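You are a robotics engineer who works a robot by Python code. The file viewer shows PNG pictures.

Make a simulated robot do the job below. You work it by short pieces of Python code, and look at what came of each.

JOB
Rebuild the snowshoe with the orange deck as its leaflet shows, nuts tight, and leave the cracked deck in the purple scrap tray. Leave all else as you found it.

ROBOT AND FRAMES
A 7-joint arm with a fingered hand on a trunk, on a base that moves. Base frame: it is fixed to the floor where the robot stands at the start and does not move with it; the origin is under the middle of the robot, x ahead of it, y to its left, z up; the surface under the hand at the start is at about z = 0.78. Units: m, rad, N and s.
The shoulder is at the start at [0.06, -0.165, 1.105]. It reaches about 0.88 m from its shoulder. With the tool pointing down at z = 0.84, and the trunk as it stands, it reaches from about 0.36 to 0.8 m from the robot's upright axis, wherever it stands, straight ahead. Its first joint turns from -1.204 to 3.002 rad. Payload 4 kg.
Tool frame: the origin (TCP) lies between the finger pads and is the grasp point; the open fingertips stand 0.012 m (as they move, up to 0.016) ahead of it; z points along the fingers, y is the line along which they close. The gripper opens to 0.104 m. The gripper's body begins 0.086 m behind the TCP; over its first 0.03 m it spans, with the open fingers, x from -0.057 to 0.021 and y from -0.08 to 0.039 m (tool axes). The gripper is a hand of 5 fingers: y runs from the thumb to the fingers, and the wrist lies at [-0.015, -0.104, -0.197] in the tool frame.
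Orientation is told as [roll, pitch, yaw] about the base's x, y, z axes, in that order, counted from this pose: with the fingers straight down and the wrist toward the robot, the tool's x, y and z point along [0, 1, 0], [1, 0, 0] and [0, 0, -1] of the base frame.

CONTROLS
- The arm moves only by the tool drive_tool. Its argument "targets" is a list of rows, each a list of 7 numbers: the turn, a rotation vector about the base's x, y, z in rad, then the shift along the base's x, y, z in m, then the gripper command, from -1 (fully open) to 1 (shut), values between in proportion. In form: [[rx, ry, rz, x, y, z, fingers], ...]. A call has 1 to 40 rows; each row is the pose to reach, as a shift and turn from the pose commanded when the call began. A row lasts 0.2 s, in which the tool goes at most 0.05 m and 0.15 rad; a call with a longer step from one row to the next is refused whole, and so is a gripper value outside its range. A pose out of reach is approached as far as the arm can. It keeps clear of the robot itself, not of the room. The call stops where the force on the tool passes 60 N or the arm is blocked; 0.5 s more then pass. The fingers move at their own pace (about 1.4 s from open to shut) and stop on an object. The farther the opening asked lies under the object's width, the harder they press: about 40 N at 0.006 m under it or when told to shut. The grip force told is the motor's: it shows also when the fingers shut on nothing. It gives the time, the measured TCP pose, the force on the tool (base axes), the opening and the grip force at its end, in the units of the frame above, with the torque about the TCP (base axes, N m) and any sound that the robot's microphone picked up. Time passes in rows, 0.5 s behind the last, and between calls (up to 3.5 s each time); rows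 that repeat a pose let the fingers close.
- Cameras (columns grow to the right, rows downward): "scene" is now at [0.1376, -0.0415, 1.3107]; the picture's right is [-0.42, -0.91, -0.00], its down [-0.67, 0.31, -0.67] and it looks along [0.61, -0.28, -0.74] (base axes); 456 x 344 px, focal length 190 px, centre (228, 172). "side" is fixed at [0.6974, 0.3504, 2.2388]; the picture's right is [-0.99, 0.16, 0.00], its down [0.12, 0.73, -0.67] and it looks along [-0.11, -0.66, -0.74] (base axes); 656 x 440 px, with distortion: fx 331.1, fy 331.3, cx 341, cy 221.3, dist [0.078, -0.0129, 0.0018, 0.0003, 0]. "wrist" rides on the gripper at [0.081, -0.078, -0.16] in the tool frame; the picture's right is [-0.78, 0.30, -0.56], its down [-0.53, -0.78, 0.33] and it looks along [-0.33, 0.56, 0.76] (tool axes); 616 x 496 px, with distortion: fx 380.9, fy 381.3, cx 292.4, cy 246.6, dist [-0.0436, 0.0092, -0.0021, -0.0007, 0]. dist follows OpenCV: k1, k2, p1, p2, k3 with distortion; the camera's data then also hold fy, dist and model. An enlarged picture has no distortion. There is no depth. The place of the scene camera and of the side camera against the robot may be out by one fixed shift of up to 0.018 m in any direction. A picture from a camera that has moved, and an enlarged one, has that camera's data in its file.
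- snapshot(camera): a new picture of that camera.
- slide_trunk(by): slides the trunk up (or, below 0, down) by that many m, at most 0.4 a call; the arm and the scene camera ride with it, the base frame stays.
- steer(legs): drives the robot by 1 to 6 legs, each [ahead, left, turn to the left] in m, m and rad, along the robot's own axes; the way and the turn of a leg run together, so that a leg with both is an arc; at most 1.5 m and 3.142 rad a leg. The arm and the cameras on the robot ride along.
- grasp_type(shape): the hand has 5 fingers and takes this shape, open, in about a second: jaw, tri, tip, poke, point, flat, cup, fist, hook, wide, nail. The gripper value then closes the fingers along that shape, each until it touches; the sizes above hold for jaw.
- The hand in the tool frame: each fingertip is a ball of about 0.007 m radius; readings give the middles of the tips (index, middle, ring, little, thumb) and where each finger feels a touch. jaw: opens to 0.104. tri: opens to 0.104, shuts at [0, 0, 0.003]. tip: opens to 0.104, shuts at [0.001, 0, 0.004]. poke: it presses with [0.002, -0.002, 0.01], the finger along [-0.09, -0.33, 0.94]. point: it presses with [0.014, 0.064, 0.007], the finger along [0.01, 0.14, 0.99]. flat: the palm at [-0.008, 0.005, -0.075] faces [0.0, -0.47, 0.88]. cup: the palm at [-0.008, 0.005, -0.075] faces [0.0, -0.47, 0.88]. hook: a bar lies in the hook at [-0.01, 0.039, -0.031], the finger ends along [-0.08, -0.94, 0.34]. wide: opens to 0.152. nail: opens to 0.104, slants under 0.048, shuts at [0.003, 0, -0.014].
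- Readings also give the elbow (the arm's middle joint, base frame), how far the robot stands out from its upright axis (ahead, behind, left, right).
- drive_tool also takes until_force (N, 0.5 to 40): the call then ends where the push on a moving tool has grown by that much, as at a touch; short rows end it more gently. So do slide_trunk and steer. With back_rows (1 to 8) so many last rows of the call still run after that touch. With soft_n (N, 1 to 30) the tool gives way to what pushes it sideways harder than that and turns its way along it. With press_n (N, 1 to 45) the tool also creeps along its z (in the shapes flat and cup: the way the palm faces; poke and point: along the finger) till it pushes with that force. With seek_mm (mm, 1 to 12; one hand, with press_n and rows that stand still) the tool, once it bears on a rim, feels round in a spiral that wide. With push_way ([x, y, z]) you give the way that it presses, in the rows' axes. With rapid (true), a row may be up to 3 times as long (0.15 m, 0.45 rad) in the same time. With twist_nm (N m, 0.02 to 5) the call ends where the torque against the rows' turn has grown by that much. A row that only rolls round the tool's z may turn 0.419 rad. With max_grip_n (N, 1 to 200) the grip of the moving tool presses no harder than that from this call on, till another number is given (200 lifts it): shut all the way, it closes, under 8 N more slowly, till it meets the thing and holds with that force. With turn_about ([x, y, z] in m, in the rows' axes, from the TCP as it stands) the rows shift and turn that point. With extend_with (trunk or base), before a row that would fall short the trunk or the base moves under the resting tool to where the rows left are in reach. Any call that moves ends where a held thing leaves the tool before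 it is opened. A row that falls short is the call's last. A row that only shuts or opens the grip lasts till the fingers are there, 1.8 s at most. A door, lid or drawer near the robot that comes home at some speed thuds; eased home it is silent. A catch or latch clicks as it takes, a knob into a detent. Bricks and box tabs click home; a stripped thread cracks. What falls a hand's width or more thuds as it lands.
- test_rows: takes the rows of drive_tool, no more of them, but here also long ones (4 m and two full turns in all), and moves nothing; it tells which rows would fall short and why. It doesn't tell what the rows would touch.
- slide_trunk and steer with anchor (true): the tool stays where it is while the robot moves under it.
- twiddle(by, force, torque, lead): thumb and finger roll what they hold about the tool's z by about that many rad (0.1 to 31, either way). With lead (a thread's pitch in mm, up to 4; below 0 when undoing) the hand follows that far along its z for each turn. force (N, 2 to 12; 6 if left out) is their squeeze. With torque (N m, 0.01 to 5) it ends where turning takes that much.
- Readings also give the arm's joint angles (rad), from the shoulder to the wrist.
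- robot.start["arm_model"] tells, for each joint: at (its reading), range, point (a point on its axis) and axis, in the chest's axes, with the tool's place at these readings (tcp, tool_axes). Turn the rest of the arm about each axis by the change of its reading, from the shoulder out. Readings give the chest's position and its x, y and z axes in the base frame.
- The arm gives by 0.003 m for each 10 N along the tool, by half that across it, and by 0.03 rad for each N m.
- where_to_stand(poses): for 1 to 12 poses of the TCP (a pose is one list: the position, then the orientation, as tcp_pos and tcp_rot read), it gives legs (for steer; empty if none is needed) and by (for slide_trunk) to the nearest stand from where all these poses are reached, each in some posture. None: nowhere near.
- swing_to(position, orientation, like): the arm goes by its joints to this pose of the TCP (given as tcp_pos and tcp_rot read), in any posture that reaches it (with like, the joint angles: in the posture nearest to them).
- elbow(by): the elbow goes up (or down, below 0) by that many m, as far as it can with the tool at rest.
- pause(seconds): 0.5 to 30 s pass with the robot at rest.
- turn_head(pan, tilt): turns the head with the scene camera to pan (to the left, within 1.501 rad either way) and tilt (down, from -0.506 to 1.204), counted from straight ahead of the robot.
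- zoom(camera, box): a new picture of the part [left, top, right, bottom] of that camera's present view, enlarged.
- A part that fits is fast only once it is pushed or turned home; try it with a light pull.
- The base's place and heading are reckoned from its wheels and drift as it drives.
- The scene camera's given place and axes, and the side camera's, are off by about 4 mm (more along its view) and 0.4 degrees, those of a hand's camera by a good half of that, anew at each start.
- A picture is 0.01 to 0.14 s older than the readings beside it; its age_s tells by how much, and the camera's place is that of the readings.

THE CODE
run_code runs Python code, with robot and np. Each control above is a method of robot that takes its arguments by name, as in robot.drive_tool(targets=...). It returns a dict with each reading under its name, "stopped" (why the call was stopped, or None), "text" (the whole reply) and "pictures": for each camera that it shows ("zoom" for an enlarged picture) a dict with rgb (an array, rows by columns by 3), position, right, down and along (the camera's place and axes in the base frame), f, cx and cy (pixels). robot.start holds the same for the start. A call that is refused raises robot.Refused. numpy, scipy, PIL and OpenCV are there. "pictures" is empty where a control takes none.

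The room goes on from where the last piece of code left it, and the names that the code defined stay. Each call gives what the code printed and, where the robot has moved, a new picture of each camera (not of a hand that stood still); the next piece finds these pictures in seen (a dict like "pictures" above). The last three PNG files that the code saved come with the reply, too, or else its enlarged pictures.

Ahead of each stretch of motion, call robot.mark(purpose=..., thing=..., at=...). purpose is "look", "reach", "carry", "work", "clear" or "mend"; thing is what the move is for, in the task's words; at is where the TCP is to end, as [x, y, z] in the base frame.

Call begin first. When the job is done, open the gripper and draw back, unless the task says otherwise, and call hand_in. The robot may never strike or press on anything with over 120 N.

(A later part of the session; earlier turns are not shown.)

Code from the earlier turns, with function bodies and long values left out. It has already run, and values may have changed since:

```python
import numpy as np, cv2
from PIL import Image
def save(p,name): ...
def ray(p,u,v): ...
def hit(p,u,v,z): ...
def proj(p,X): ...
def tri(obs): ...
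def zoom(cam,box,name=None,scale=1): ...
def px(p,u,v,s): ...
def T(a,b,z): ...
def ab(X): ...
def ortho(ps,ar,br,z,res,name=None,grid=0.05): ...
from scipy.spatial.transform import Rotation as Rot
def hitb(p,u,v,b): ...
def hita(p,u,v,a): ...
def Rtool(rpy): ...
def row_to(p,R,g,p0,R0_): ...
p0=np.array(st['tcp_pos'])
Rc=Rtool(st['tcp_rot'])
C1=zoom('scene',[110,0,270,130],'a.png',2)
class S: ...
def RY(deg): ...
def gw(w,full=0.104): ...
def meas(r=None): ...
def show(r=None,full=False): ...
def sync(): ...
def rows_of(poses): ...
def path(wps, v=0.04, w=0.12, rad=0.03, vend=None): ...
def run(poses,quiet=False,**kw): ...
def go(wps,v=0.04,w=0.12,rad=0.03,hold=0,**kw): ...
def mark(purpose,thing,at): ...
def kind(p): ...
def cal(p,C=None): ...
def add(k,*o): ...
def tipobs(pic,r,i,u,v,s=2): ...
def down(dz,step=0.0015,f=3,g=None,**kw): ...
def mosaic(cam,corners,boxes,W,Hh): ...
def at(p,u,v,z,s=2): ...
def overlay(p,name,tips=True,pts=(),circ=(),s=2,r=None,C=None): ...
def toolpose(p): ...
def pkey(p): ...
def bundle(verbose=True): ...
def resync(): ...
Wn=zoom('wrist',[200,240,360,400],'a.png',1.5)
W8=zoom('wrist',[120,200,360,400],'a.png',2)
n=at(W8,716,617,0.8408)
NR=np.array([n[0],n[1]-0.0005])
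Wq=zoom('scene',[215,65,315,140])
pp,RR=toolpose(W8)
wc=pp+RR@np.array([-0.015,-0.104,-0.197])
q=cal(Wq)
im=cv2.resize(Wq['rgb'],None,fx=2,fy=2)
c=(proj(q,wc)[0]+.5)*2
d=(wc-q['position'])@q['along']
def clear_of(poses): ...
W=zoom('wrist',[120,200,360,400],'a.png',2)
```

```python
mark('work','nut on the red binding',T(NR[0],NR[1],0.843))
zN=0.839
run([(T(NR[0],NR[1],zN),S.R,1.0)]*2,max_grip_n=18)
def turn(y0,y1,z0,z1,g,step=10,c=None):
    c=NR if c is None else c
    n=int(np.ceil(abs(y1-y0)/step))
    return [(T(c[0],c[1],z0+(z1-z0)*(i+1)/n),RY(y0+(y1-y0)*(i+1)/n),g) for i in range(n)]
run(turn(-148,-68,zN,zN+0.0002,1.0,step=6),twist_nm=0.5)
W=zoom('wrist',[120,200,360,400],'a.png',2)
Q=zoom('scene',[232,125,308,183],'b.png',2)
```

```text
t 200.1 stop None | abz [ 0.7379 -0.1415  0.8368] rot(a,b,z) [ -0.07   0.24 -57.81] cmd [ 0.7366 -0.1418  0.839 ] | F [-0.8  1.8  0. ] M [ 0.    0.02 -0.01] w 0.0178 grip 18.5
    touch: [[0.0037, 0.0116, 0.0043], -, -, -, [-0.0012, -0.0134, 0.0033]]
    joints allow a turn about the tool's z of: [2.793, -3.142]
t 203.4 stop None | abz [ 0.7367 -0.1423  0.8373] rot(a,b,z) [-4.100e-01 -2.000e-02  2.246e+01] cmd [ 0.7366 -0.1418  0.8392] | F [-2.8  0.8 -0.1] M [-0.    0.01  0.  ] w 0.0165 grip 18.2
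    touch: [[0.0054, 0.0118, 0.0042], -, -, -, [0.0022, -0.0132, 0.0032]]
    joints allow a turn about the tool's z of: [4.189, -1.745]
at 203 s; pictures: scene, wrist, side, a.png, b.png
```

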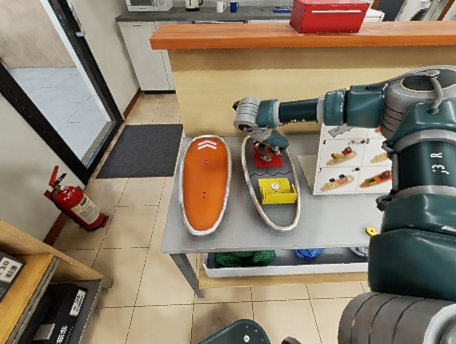

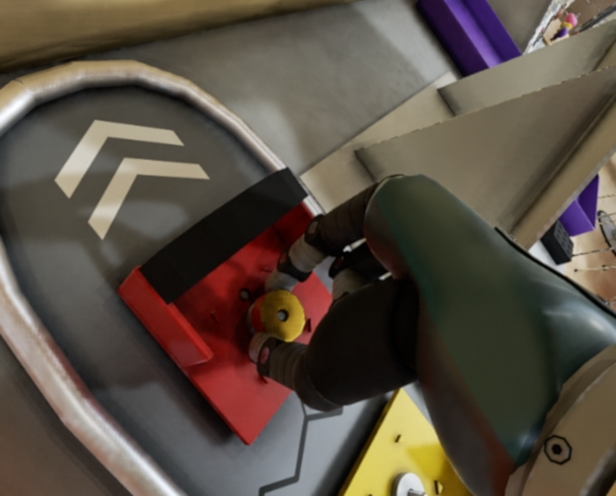

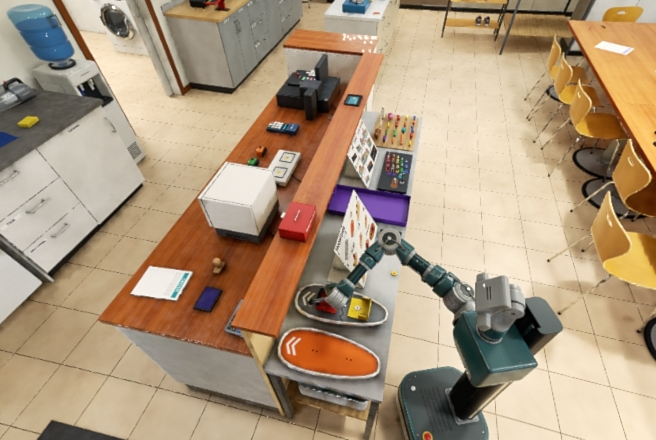

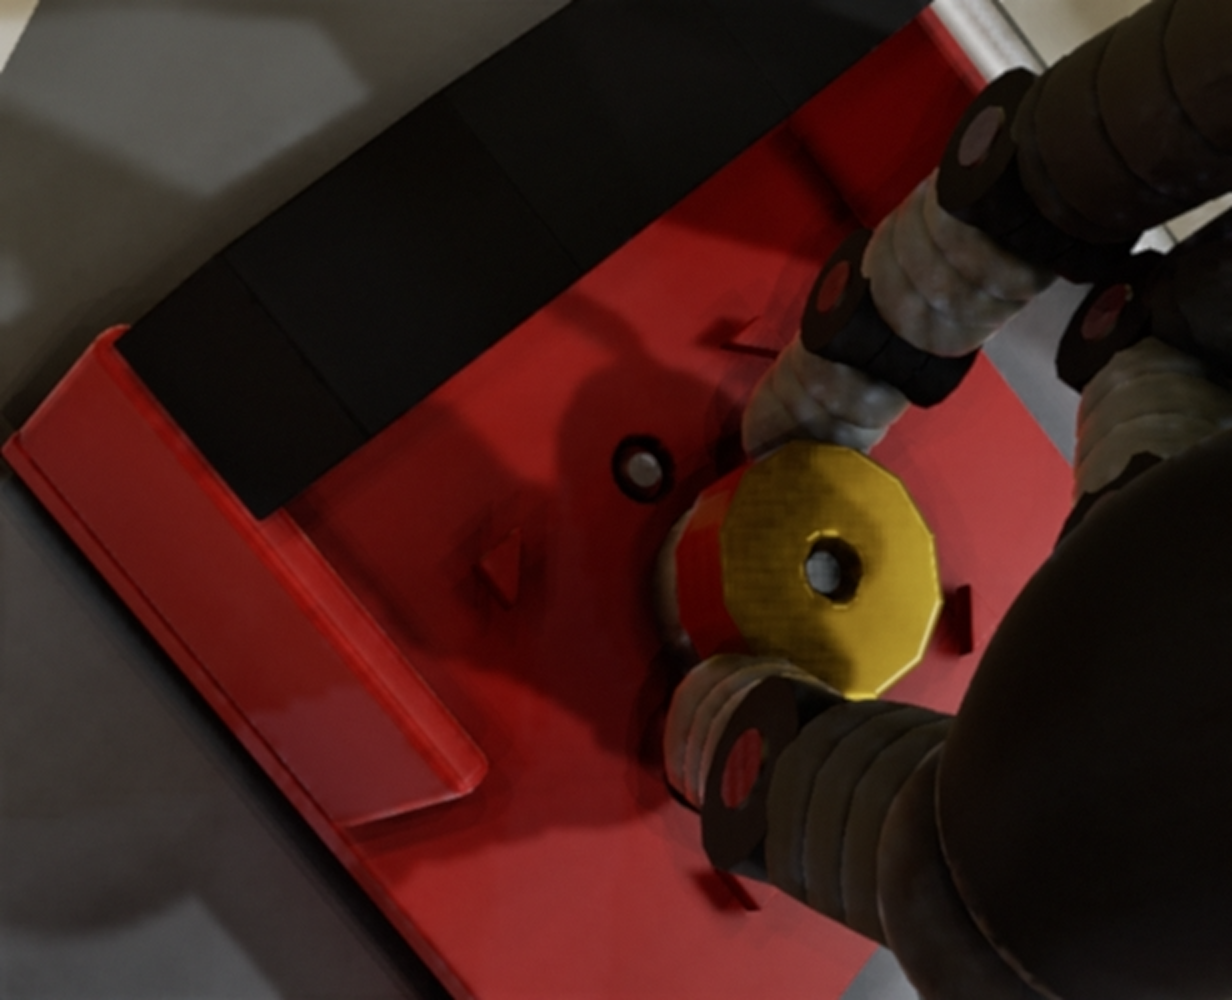

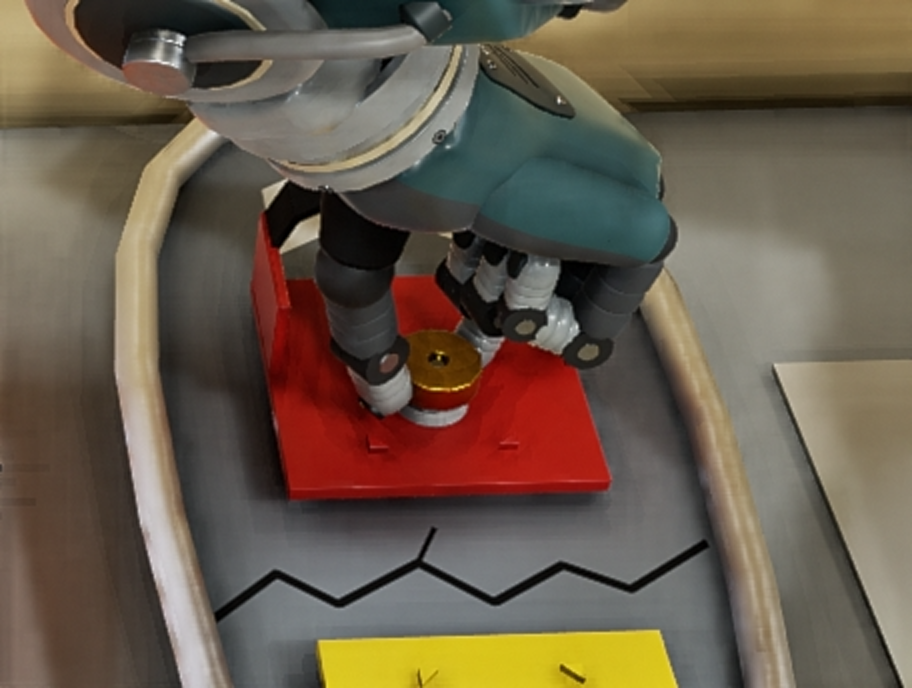

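```python
def intool(p,u,v,z,s=2):
    X=T(*at(p,u,v,z,s)); pp,RR=toolpose(p); return np.round(RR.T@(X-pp),4), np.round(ab(X),4), np.round(ab(pp),4)
print(intool(W,834,570,0.841))
Wx=zoom('wrist',[220,260,340,380],'a.png',1.5)
print(intool(W8,716,617,0.8408))
print(intool(Wn,471,367,0.7918,1.5))
r=robot.test_rows(targets=[[0,0,0,0,0,0,S.g]]); print(ab(np.array(r['fingertips at the last pose, as now bent (base frame)'])))
```

```text
(array([ 0.002 , -0.0004, -0.0026]), array([ 0.7386, -0.1413,  0.841 ]), array([ 0.7369, -0.1425,  0.8384]))
(array([ 0.0011, -0.0002,  0.0233]), array([ 0.7366, -0.1413,  0.8408]), array([ 0.7355, -0.1415,  0.8641]))
(array([ 0.0003, -0.0009,  0.0008]), array([ 0.4669, -0.3927,  0.7918]), array([ 0.4666, -0.3935,  0.7926]))
[[ 0.74936958 -0.1537213   0.833     ]
 [ 0.7285852  -0.1429042   0.897     ]
 [ 0.71174433 -0.14669699  0.904     ]
 [ 0.70028797 -0.15040533  0.909     ]
 [ 0.73202199 -0.12520707  0.835     ]]
at 203 s; pictures: scene, wrist, side, a.png
```

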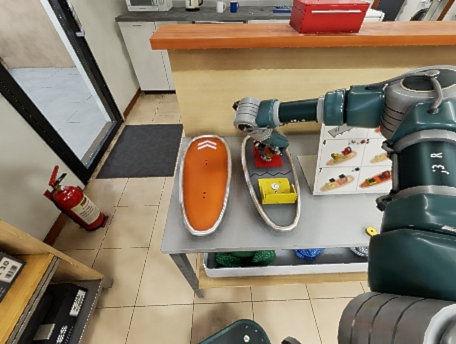

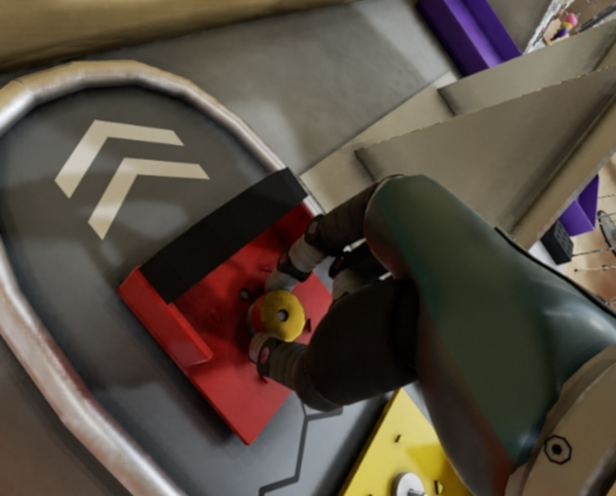

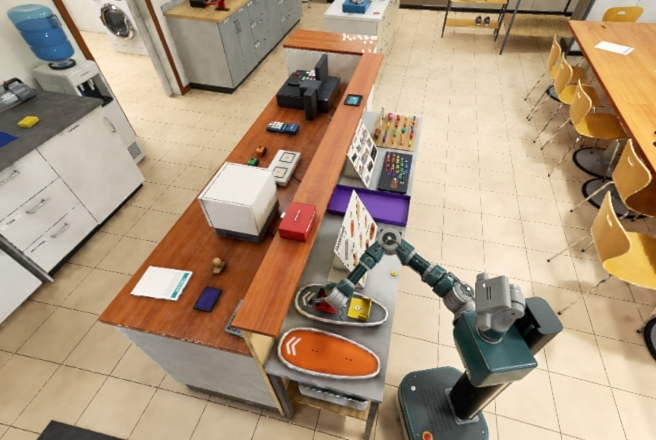

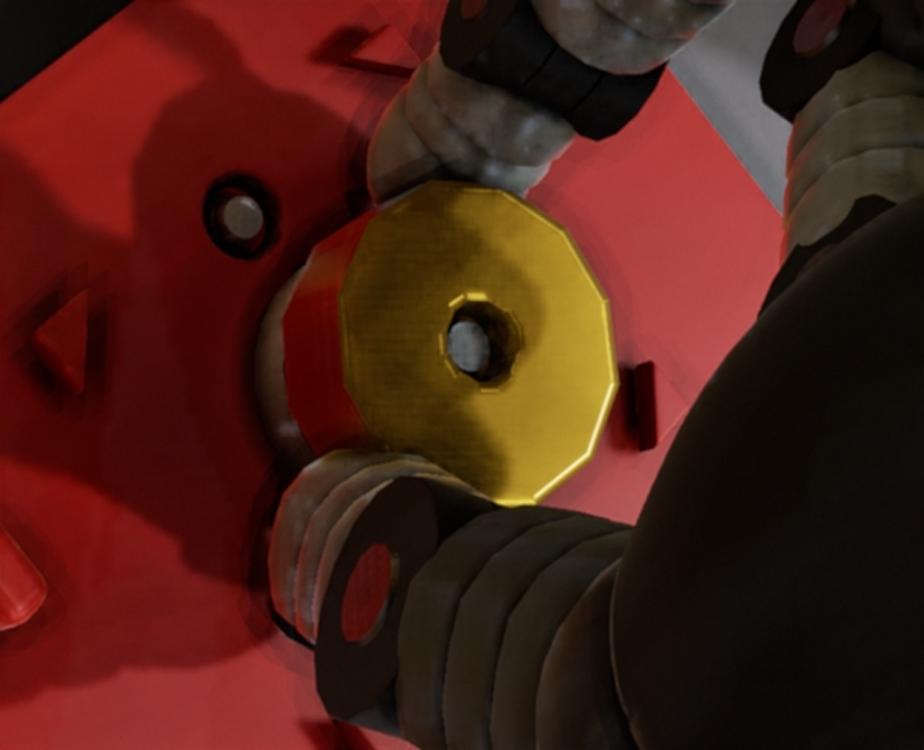

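```python
NR=np.array([0.7372,-0.1415]); Y0,Y1=-132,-66; yaw=-68; turned=80
def stroke(ya,yb,z,c,yaw,wopen=0.034,**kw):
    # open, swing to ya, shut, turn to yb
    p=T(c[0],c[1],z); go_=gw(wopen)
    ps=[(S.p.copy(),S.R,go_)]
    n=6
    ps+=[(S.p.copy(),RY(yaw+(ya-yaw)*(i+1)/n),go_) for i in range(n)]
    ps+=[(p,RY(ya),go_),(p,RY(ya),1.0)]
    ps+=[(p,RY(ya+(yb-ya)*(i+1)/n),1.0) for i in range(n)]
    return run(ps,quiet=True,**kw)
def brief(tag=''):
    r=S.r;p,R=meas(r); t=r.get('touch')
    print(tag,r['time_s'],r['stopped'],np.round(ab(p),4),'F',np.round(ab(np.array(r['ft_force'])),1),'Mz',r['moment'][2],'w',r['width'],'g',r['grip_force'],t,r.get('heard',''))
for i in range(3):
    stroke(Y0,Y1,0.8392+turned/360*0.001,NR,yaw,max_grip_n=9); yaw=Y1; turned+=Y1-Y0; brief(turned)
    if S.r['stopped']: break
Wx=zoom('wrist',[220,260,340,380],'a.png',1.5)
Q=zoom('scene',[242,135,294,174],'b.png',2)
```

```text
146 208.1 None [ 0.7372 -0.1417  0.8376] F [ 0.8 -2.6 -1. ] Mz 0.0 w 0.019 g 8.6 [[-0.0011, 0.0133, 0.0041], None, None, None, [0.0011, -0.0136, 0.0035]] 
212 213.2 None [ 0.7372 -0.1415  0.8394] F [-0.  -1.7  0.9] Mz -0.04 w 0.0203 g 9.1 [[0.0014, 0.0128, 0.0037], None, None, None, [-0.001, -0.0142, 0.0026]] 
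278 218.4 None [ 0.7384 -0.1414  0.8398] F [ 2.8 -0.9  0.1] Mz -0.01 w 0.0203 g 8.9 [[-0.0007, 0.0121, 0.0032], None, None, None, [0.001, -0.0131, 0.0031]]
at 218 s; pictures: scene, wrist, side, a.png, b.png
```

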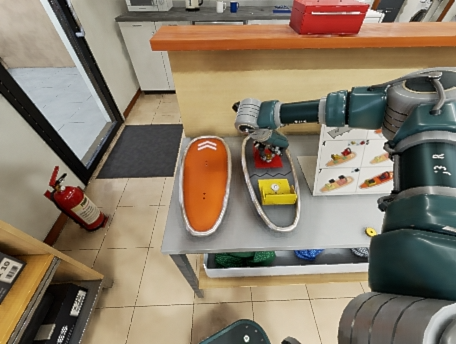

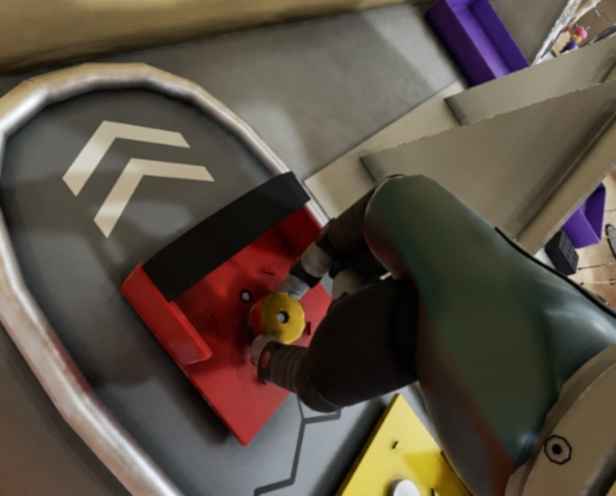

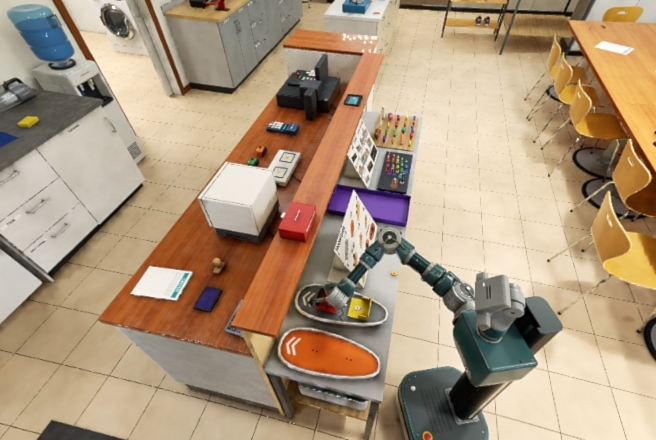

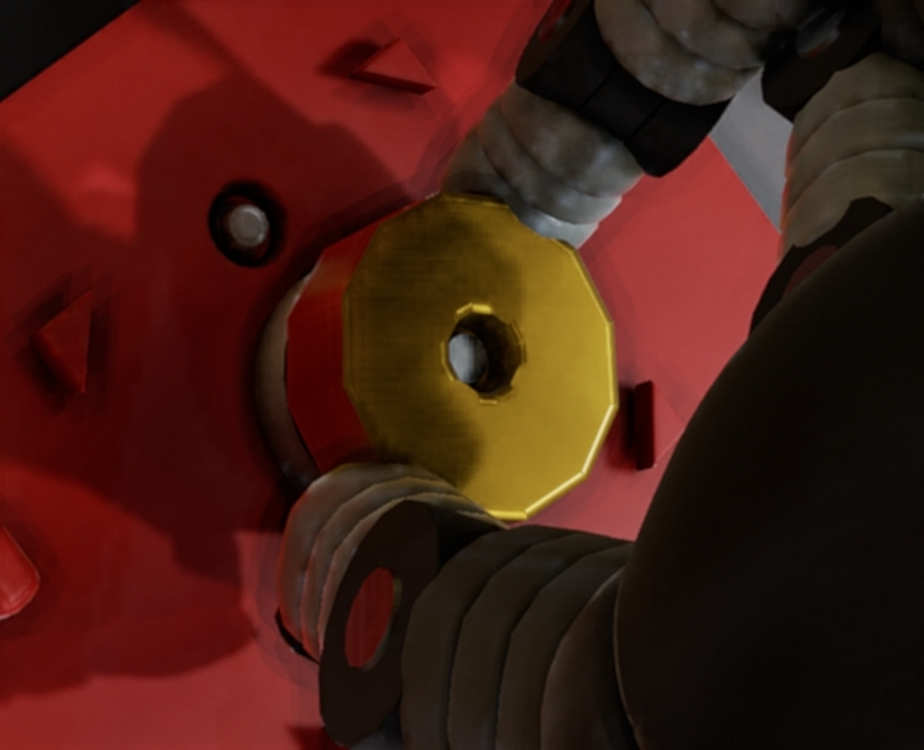

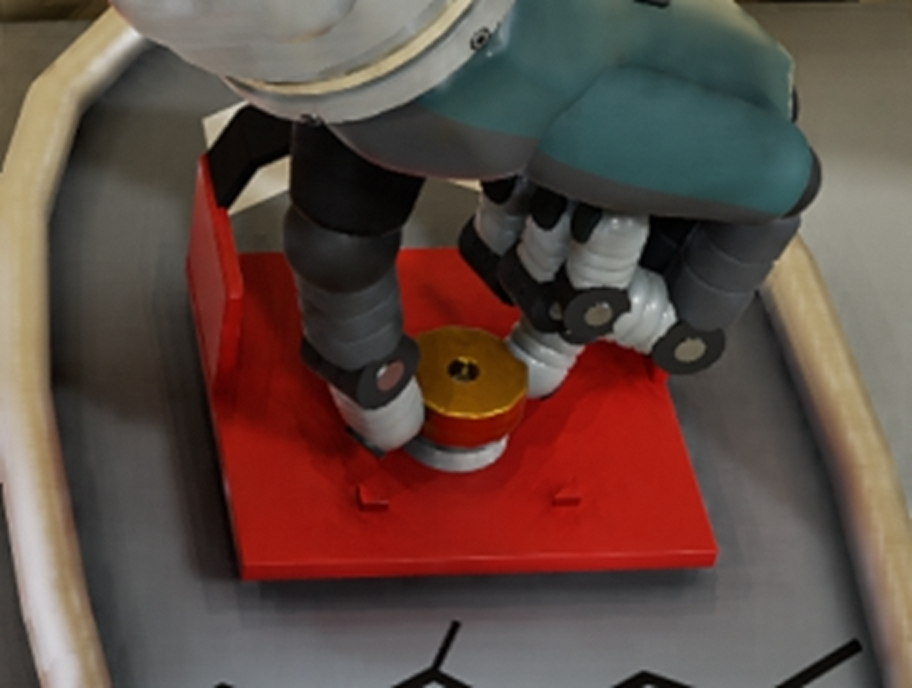

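```python
while turned<1450:
    stroke(Y0,Y1,0.8392+turned/360*0.001,NR,yaw,max_grip_n=9); yaw=Y1; turned+=Y1-Y0; brief(turned)
    if S.r['stopped'] or S.r['width']<0.014 or np.linalg.norm(S.r['ft_force'])>7: break
Wx=zoom('wrist',[220,260,340,380],'a.png',1.5)
Q=zoom('scene',[242,135,294,174],'b.png',2)
```

```text
344 223.4 None [ 0.7373 -0.1413  0.839 ] F [ 0.4 -0.1 -1.2] Mz -0.01 w 0.0215 g 8.0 [[-0.001, 0.0133, 0.0037], None, None, None, [0.0017, -0.0136, 0.003]] 
410 228.5 None [ 0.7383 -0.141   0.8395] F [-0.1 -2.4  0.2] Mz -0.02 w 0.0195 g 9.2 [[0.0009, 0.013, 0.0037], None, None, None, [-0.0005, -0.0133, 0.0023]] 
476 233.6 None [ 0.7382 -0.141   0.8399] F [-0.3 -1.2  0.5] Mz 0.0 w 0.0184 g 8.7 [[0.0005, 0.0123, 0.0042], None, None, None, [0.0004, -0.0128, 0.0033]] 
542 238.6 None [ 0.7388 -0.1408  0.8403] F [-1.4  1.6 -0.6] Mz -0.06 w 0.0224 g 9.2 [[0.0002, 0.0136, 0.0027], None, None, None, [0.0014, -0.0132, 0.0029]] 
608 243.6 None [ 0.7362 -0.1414  0.8405] F [0.  0.  0.2] Mz -0.01 w 0.0206 g 4.2 [[0.0018, 0.0131, 0.0042], None, None, None, [-0.0014, -0.0135, 0.0021]] 
674 248.7 None [ 0.7384 -0.141   0.8399] F [ 1.4 -1.4 -0.6] Mz -0.03 w 0.0197 g 9.2 [[-0.0002, 0.0131, 0.004], None, None, None, [0.0009, -0.0122, 0.0029]] 
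740 253.8 None [ 0.7388 -0.1408  0.8399] F [ 2.6 -1.  -0.4] Mz -0.01 w 0.0184 g 9.1 [[-0.0003, 0.0129, 0.005], None, None, None, [0.003, -0.0132, 0.0027]] 
806 259.1 None [ 0.7382 -0.1407  0.84  ] F [ 1.7 -0.1  0.9] Mz -0.03 w 0.0199 g 8.9 [[0.0007, 0.0125, 0.0042], None, None, None, [-0.0001, -0.0137, 0.0042]] 
872 264.1 None [ 0.7389 -0.1412  0.8402] F [0.4 1.3 1.6] Mz -0.03 w 0.0192 g 9.3 [[-0.0009, 0.0122, 0.0038], None, None, None, [0.0012, -0.0129, 0.0029]] 
938 269.2 None [ 0.7387 -0.1405  0.8404] F [1.6 0.8 0. ] Mz -0.03 w 0.0225 g 8.5 [[-0.002, 0.014, 0.0046], None, None, None, [-0.0015, -0.0126, 0.0034]] 
1004 274.5 None [ 0.7373 -0.1414  0.8417] F [-0.7  1.   0.3] Mz -0.05 w 0.0206 g 9.1 [[0.001, 0.0131, 0.0043], None, None, None, [0.0014, -0.0115, 0.003]] 
1070 279.7 None [ 0.7385 -0.1412  0.8411] F [ 0.3  0.6 -0.2] Mz -0.01 w 0.0246 g 4.1 [[-0.0007, 0.0123, 0.0026], None, None, None, [0.0011, -0.012, 0.0032]] 
1136 284.6 None [ 0.7394 -0.1425  0.8417] F [-0.7  1.6  0.7] Mz -0.02 w 0.022 g 3.8 [[-0.0004, 0.0131, 0.0034], None, None, None, [0.0009, -0.012, 0.0031]] 
1202 289.7 None [ 0.7379 -0.1397  0.8415] F [ 1.1  1.7 -0.4] Mz -0.02 w 0.0226 g 8.8 [[-0.0014, 0.0148, 0.0046], None, None, None, [0.001, -0.0119, 0.0027]] 
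1268 294.8 None [ 0.738  -0.1424  0.8422] F [-0.2 -1.2  0.3] Mz -0.01 w 0.0218 g 9.0 [[0.0008, 0.0133, 0.0045], None, None, None, [-0.0019, -0.0136, 0.0027]] 
1334 300.0 None [ 0.7376 -0.1423  0.8422] F [-0.4 -0.8  0.5] Mz -0.04 w 0.0203 g 9.5 [[-0.0001, 0.0126, 0.0038], None, None, None, [0.0014, -0.0121, 0.0033]] 
1400 305.1 None [ 0.7391 -0.1419  0.8437] F [-0.9 -0.8  0.8] Mz 0.0 w 0.0199 g 9.5 [[0.0001, 0.0129, 0.0032], None, None, None, [-0.0016, -0.0129, 0.0025]] 
1466 310.6 None [ 0.7388 -0.1417  0.8433] F [-0.1 -0.1  0.4] Mz -0.05 w 0.0181 g 9.2 [[-0.0006, 0.0119, 0.0045], None, None, None, [0.0004, -0.0131, 0.0031]]
at 311 s; pictures: scene, wrist, side, a.png, b.png
```

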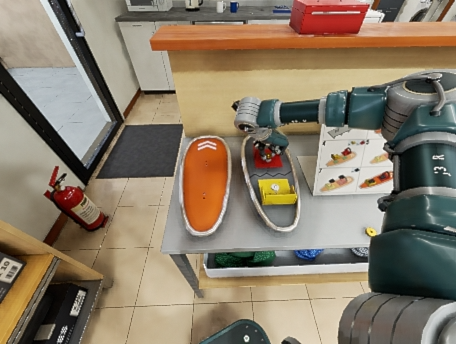

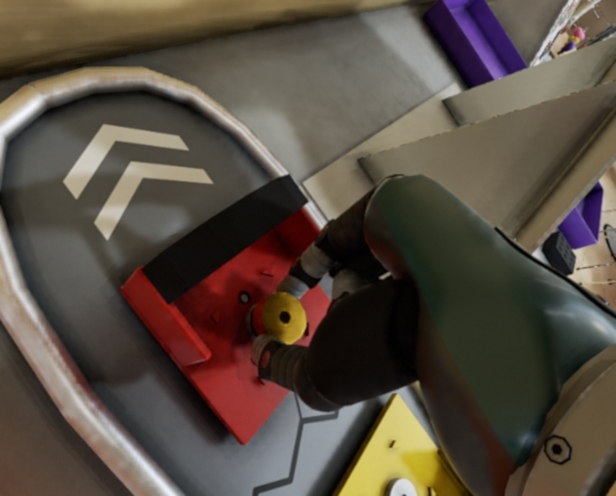

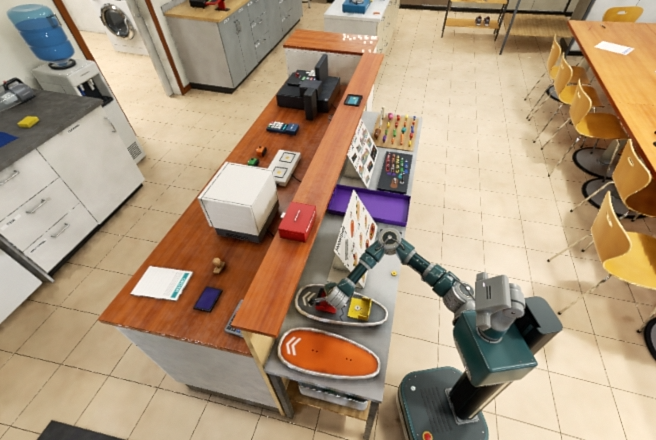

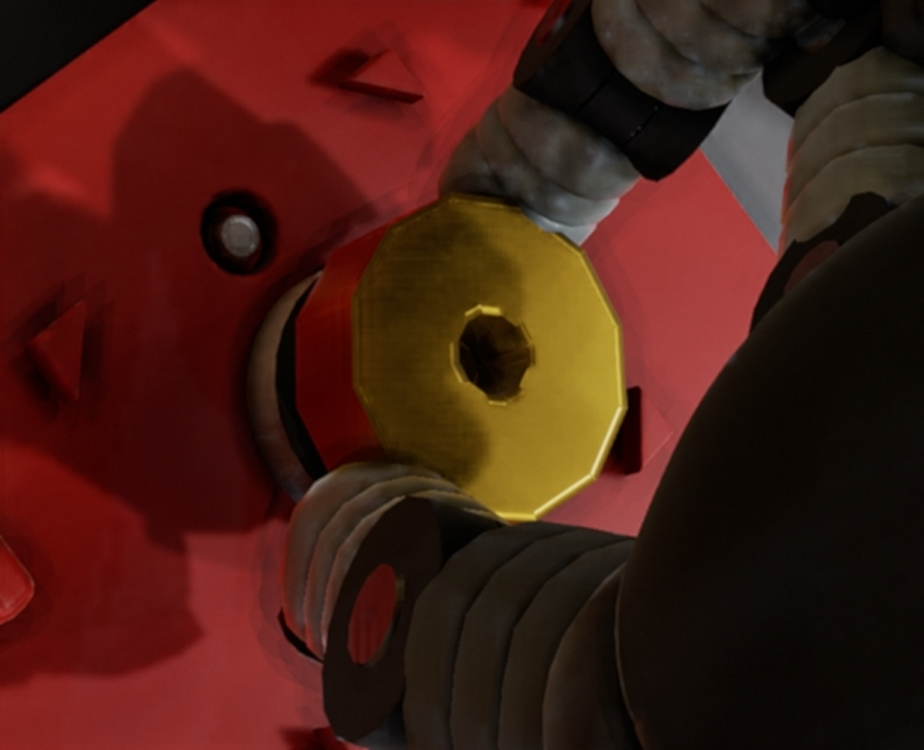

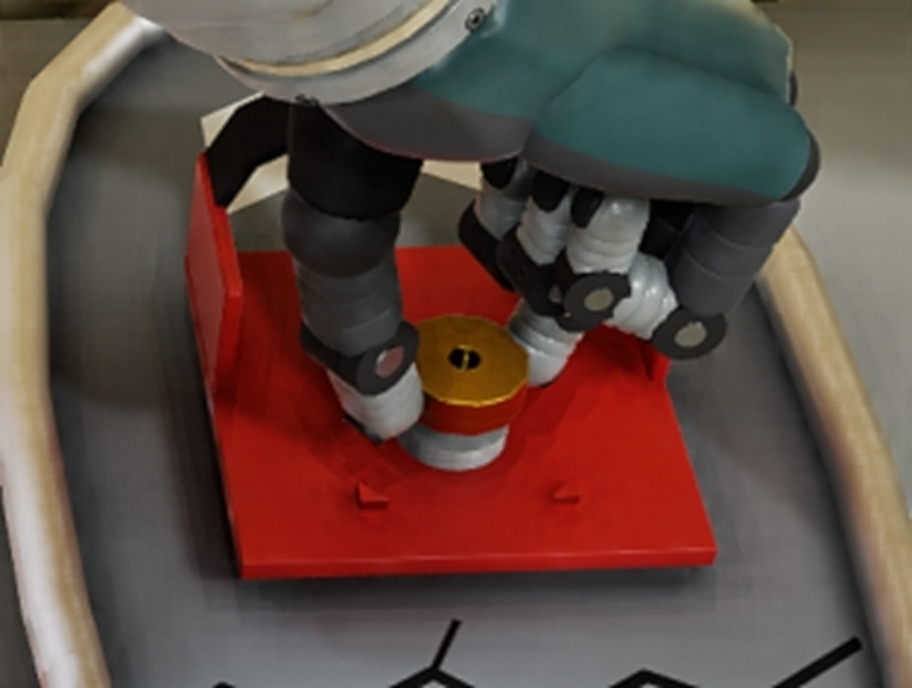

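```python
p1=S.p.copy()
run([(S.p+[0,0,0.001*(i+1)],S.R,1.0) for i in range(8)],until_force=3,max_grip_n=12)
Wx=zoom('wrist',[220,260,340,380],'a.png',1.5)
Q=zoom('scene',[242,135,294,174],'b.png',2)
```

```text
t 311.8 stop stopped in row 4: the force on the tool changed by as much as was asked; the commanded pose now lies on the row's line, as far along as the tool got | abz [ 0.7391 -0.1419  0.8436] rot(a,b,z) [-0.14  0.09 24.06] cmd [ 0.7391 -0.1419  0.8436] | F [-0.8  1.3  0.8] M [ 0.02  0.01 -0.05] w 0.0177 grip 11.9
    touch: [[-0.0006, 0.0118, 0.0045], -, -, -, [0.0003, -0.0128, 0.0033]]
    joints allow a turn about the tool's z of: [4.363, -1.745]
    stopped in row 4: the force on the tool changed by as much as was asked; the commanded pose now lies on the row's line, as far along as the tool got
at 312 s; pictures: scene, wrist, side, a.png, b.png
```

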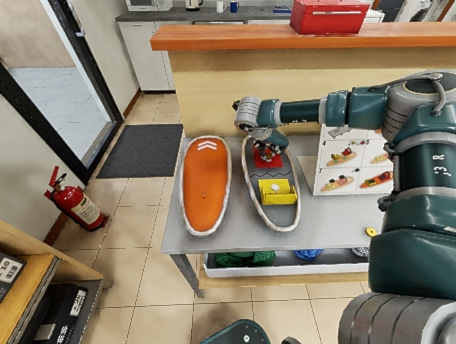

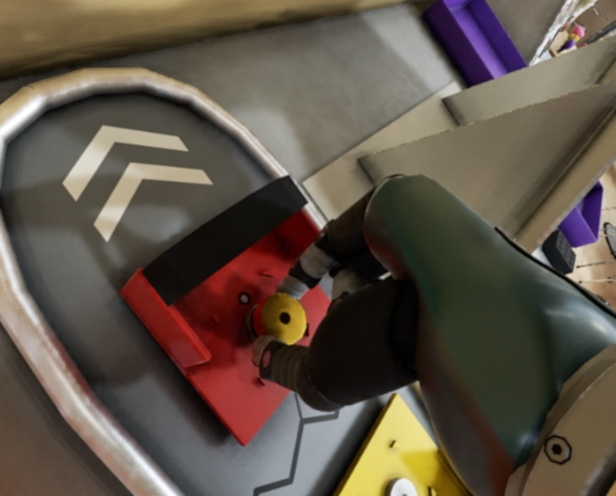

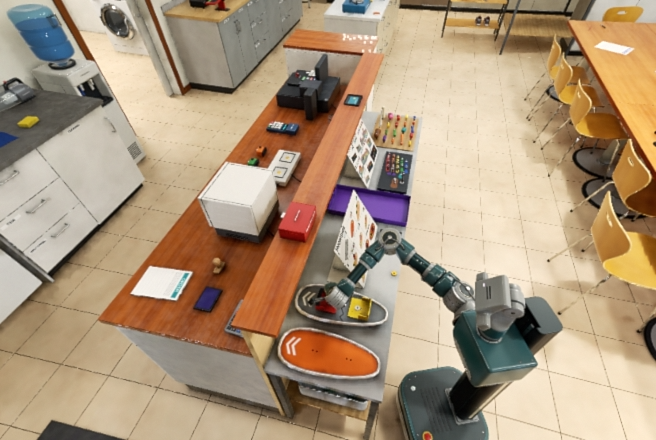

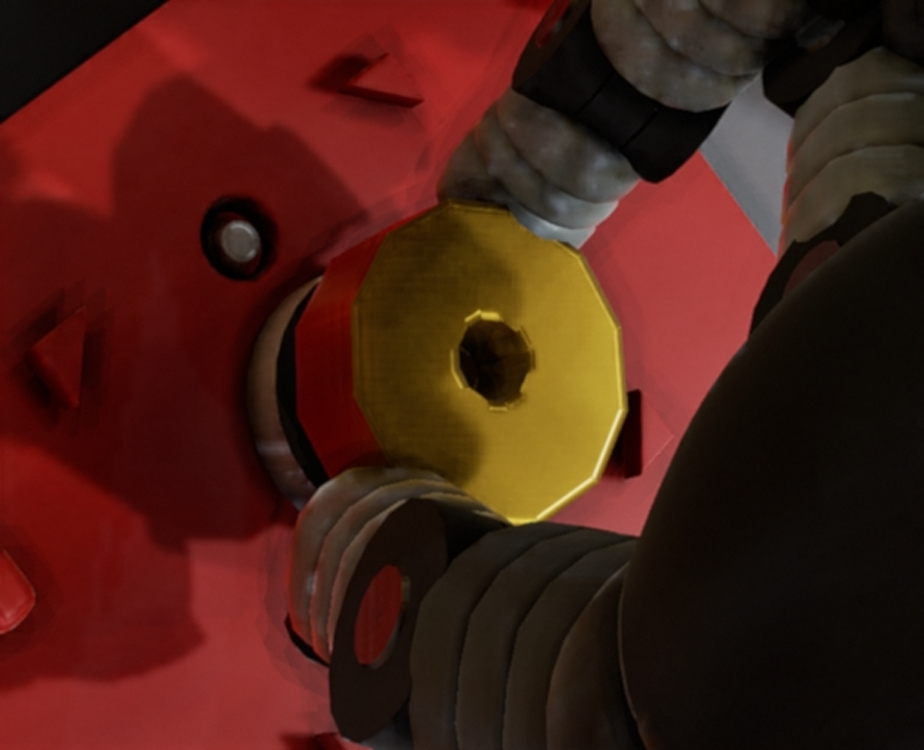

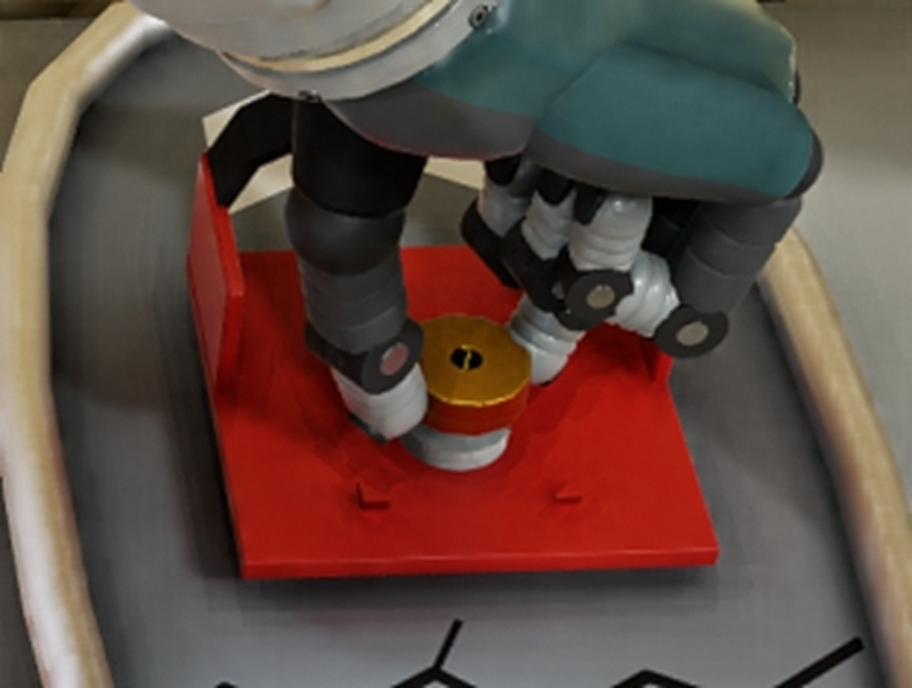

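```python
def run(poses,quiet=False,**kw):
    for i in range(0,len(poses),40):
        ch=poses[i:i+40]; p_0,R_0=S.p.copy(),S.R.copy()
        r=robot.drive_tool(targets=rows_of(ch),**kw); S.r=r; S.g=ch[-1][2]
        if any(k in kw for k in('press_n','soft_n','seek_mm')): sync()
        elif r['stopped']:
            pm,Rm=meas(r); best=None; pts=[(p_0,R_0)]+[(c[0],c[1]) for c in ch]
            for (pa,Ra),(pb,Rb) in zip(pts[:-1],pts[1:]):
                rv=Rot.from_matrix(Rb@Ra.T).as_rotvec()
                for t in np.linspace(0,1,21):
                    pq=pa+(pb-pa)*t;Rq=Rot.from_rotvec(rv*t).as_matrix()@Ra
                    e=np.linalg.norm(pq-pm)**2+(0.1*np.linalg.norm(Rot.from_matrix(Rq@Rm.T).as_rotvec()))**2
                    if best is None or e<best[0]: best=(e,pq,Rq)
            S.p,S.R=best[1],best[2]
        else: S.p,S.R=ch[-1][0].copy(),ch[-1][1].copy()
        if not quiet: show()
        if r['stopped']: break
    return r
S.p=p1+[0,0,0.0004]; S.R=RY(Y1)
for k in range(3):
    for i in range(2):
        stroke(Y0,Y1,0.8397+turned/360*0.001,NR,yaw,max_grip_n=10); yaw=Y1; turned+=Y1-Y0; brief(turned)
    run([(S.p+[0,0,0.001*(i+1)],S.R,1.0) for i in range(8)],until_force=3,quiet=True); brief('pull')
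    if not S.r['stopped']: break
Wx=zoom('wrist',[220,260,340,380],'a.png',1.5)
Q=zoom('scene',[242,135,294,174],'b.png',2)
```

```text
1532 317.1 None [ 0.7377 -0.142   0.8436] F [-0.6 -0.6 -0.3] Mz -0.03 w 0.02 g 5.4 [[-0.0003, 0.0122, 0.0039], None, None, None, [0.0012, -0.0126, 0.0028]] 
1598 322.6 None [ 0.738  -0.1403  0.8432] F [-0.8  0.   0.2] Mz -0.01 w 0.0228 g 9.9 [[0.0015, 0.0128, 0.0036], None, None, None, [-0.0025, -0.0135, 0.0023]] 
pull 324.6 None [ 0.7385 -0.1419  0.8509] F [-0.4 -0.7 -0.3] Mz -0.02 w 0.0225 g 9.6 [[0.0018, 0.013, 0.0038], None, None, None, [-0.0008, -0.0131, 0.0032]]
at 325 s; pictures: scene, wrist, side, a.png, b.png
```

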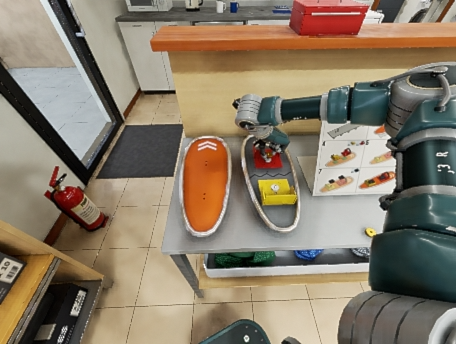

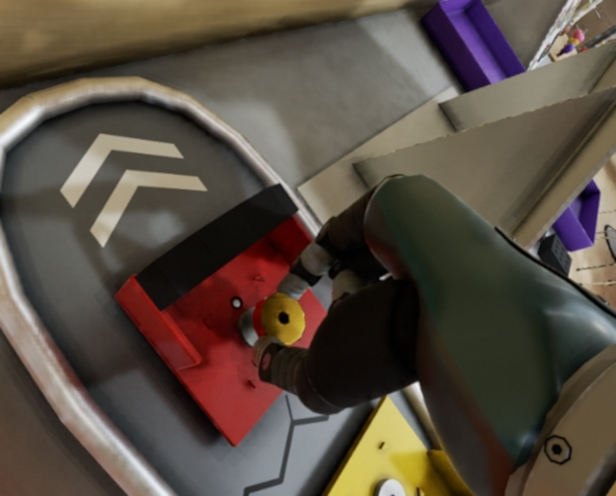

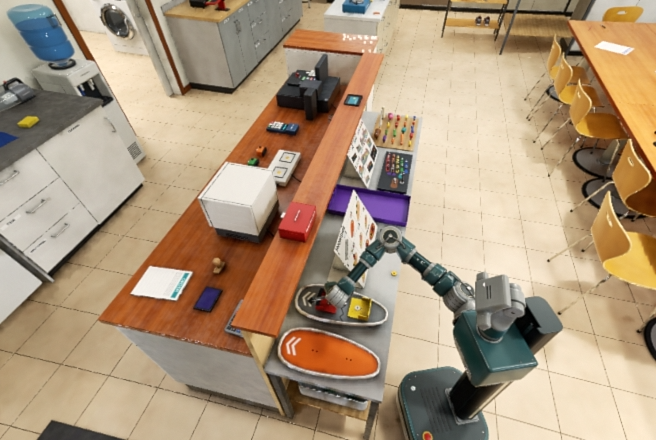

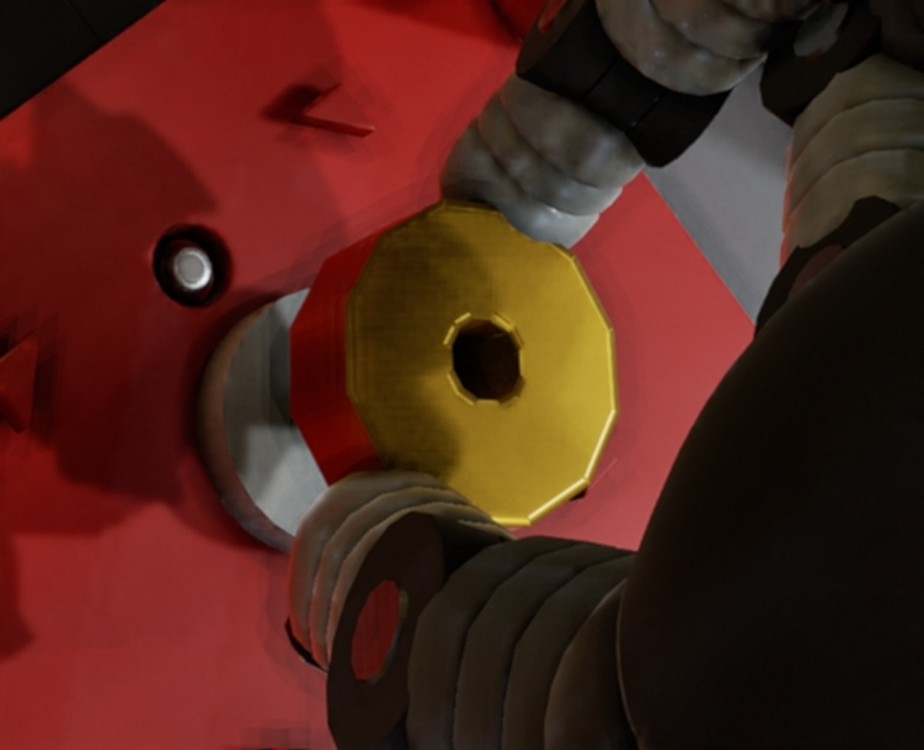

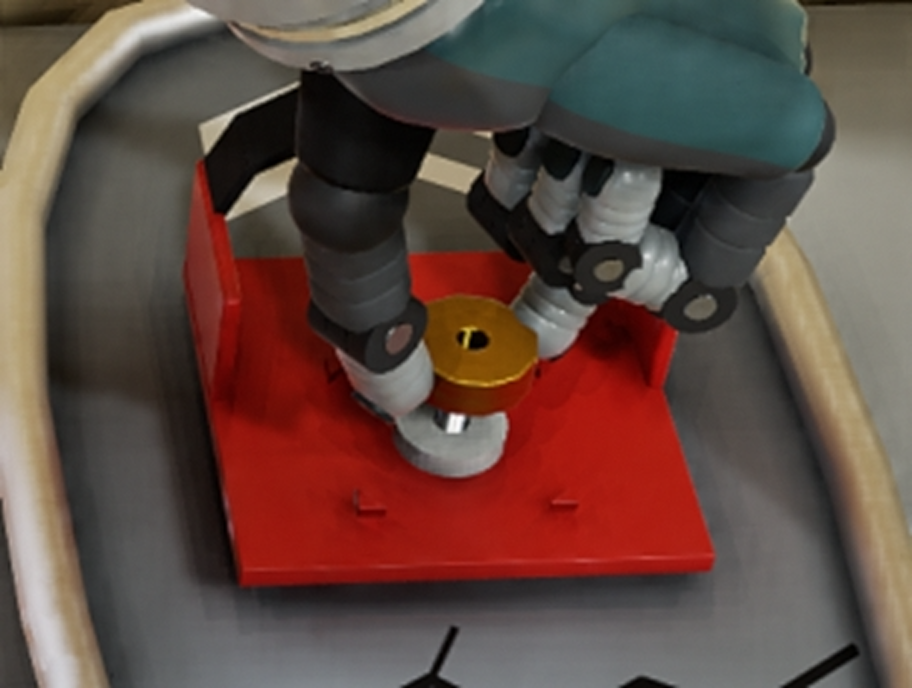

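```python
mark('carry','nut of the red binding',T(0.467,-0.34,0.793))
wps=[(S.p+T(-0.004,0,0.04),RY(-75),None,0.015),(T(0.56,-0.22,0.90),RY(-90),None),(T(0.467,-0.34,0.845),RY(-90),None),(T(0.467,-0.34,0.800),None,None,0.02)]
t=robot.test_rows(targets=rows_of(path(wps,rad=0.04)))['text']; print(t)
if t.startswith('every'):
    go(wps,rad=0.04)
    down(0.012,f=2.5)
    mark('clear','nut of the red binding',S.p+[0,0,0.04])
    run([(S.p+[0,0,0.0004],S.R,gw(w)) for w in (0.024,0.028,0.033,0.038)],quiet=True)
    Wn2=zoom('wrist',[200,240,360,400],'a.png',1.5)
    print(S.r['joint angles'],ab(np.array(S.r['elbow'])))
Q=zoom('scene',[240,130,316,205],'b.png',2.5)
```

```text
would fall short: row 9, 10, 11, 12, 13, 14, 15 (row 9: joint 3, 6 at its end (1 is at the shoulder); short by 0.01 m and 0.0 rad; another posture of the arm reaches the last pose; with extend_with the robot looks for a place from which the rows are in reach)
fingertips at the last pose, as now bent (base frame): [[0.294, -0.51, 0.795], [0.294, -0.489, 0.858], [0.279, -0.48, 0.865], [0.268, -0.474, 0.87], [0.307, -0.477, 0.796]]
at 325 s; pictures: scene, wrist, side, b.png
```

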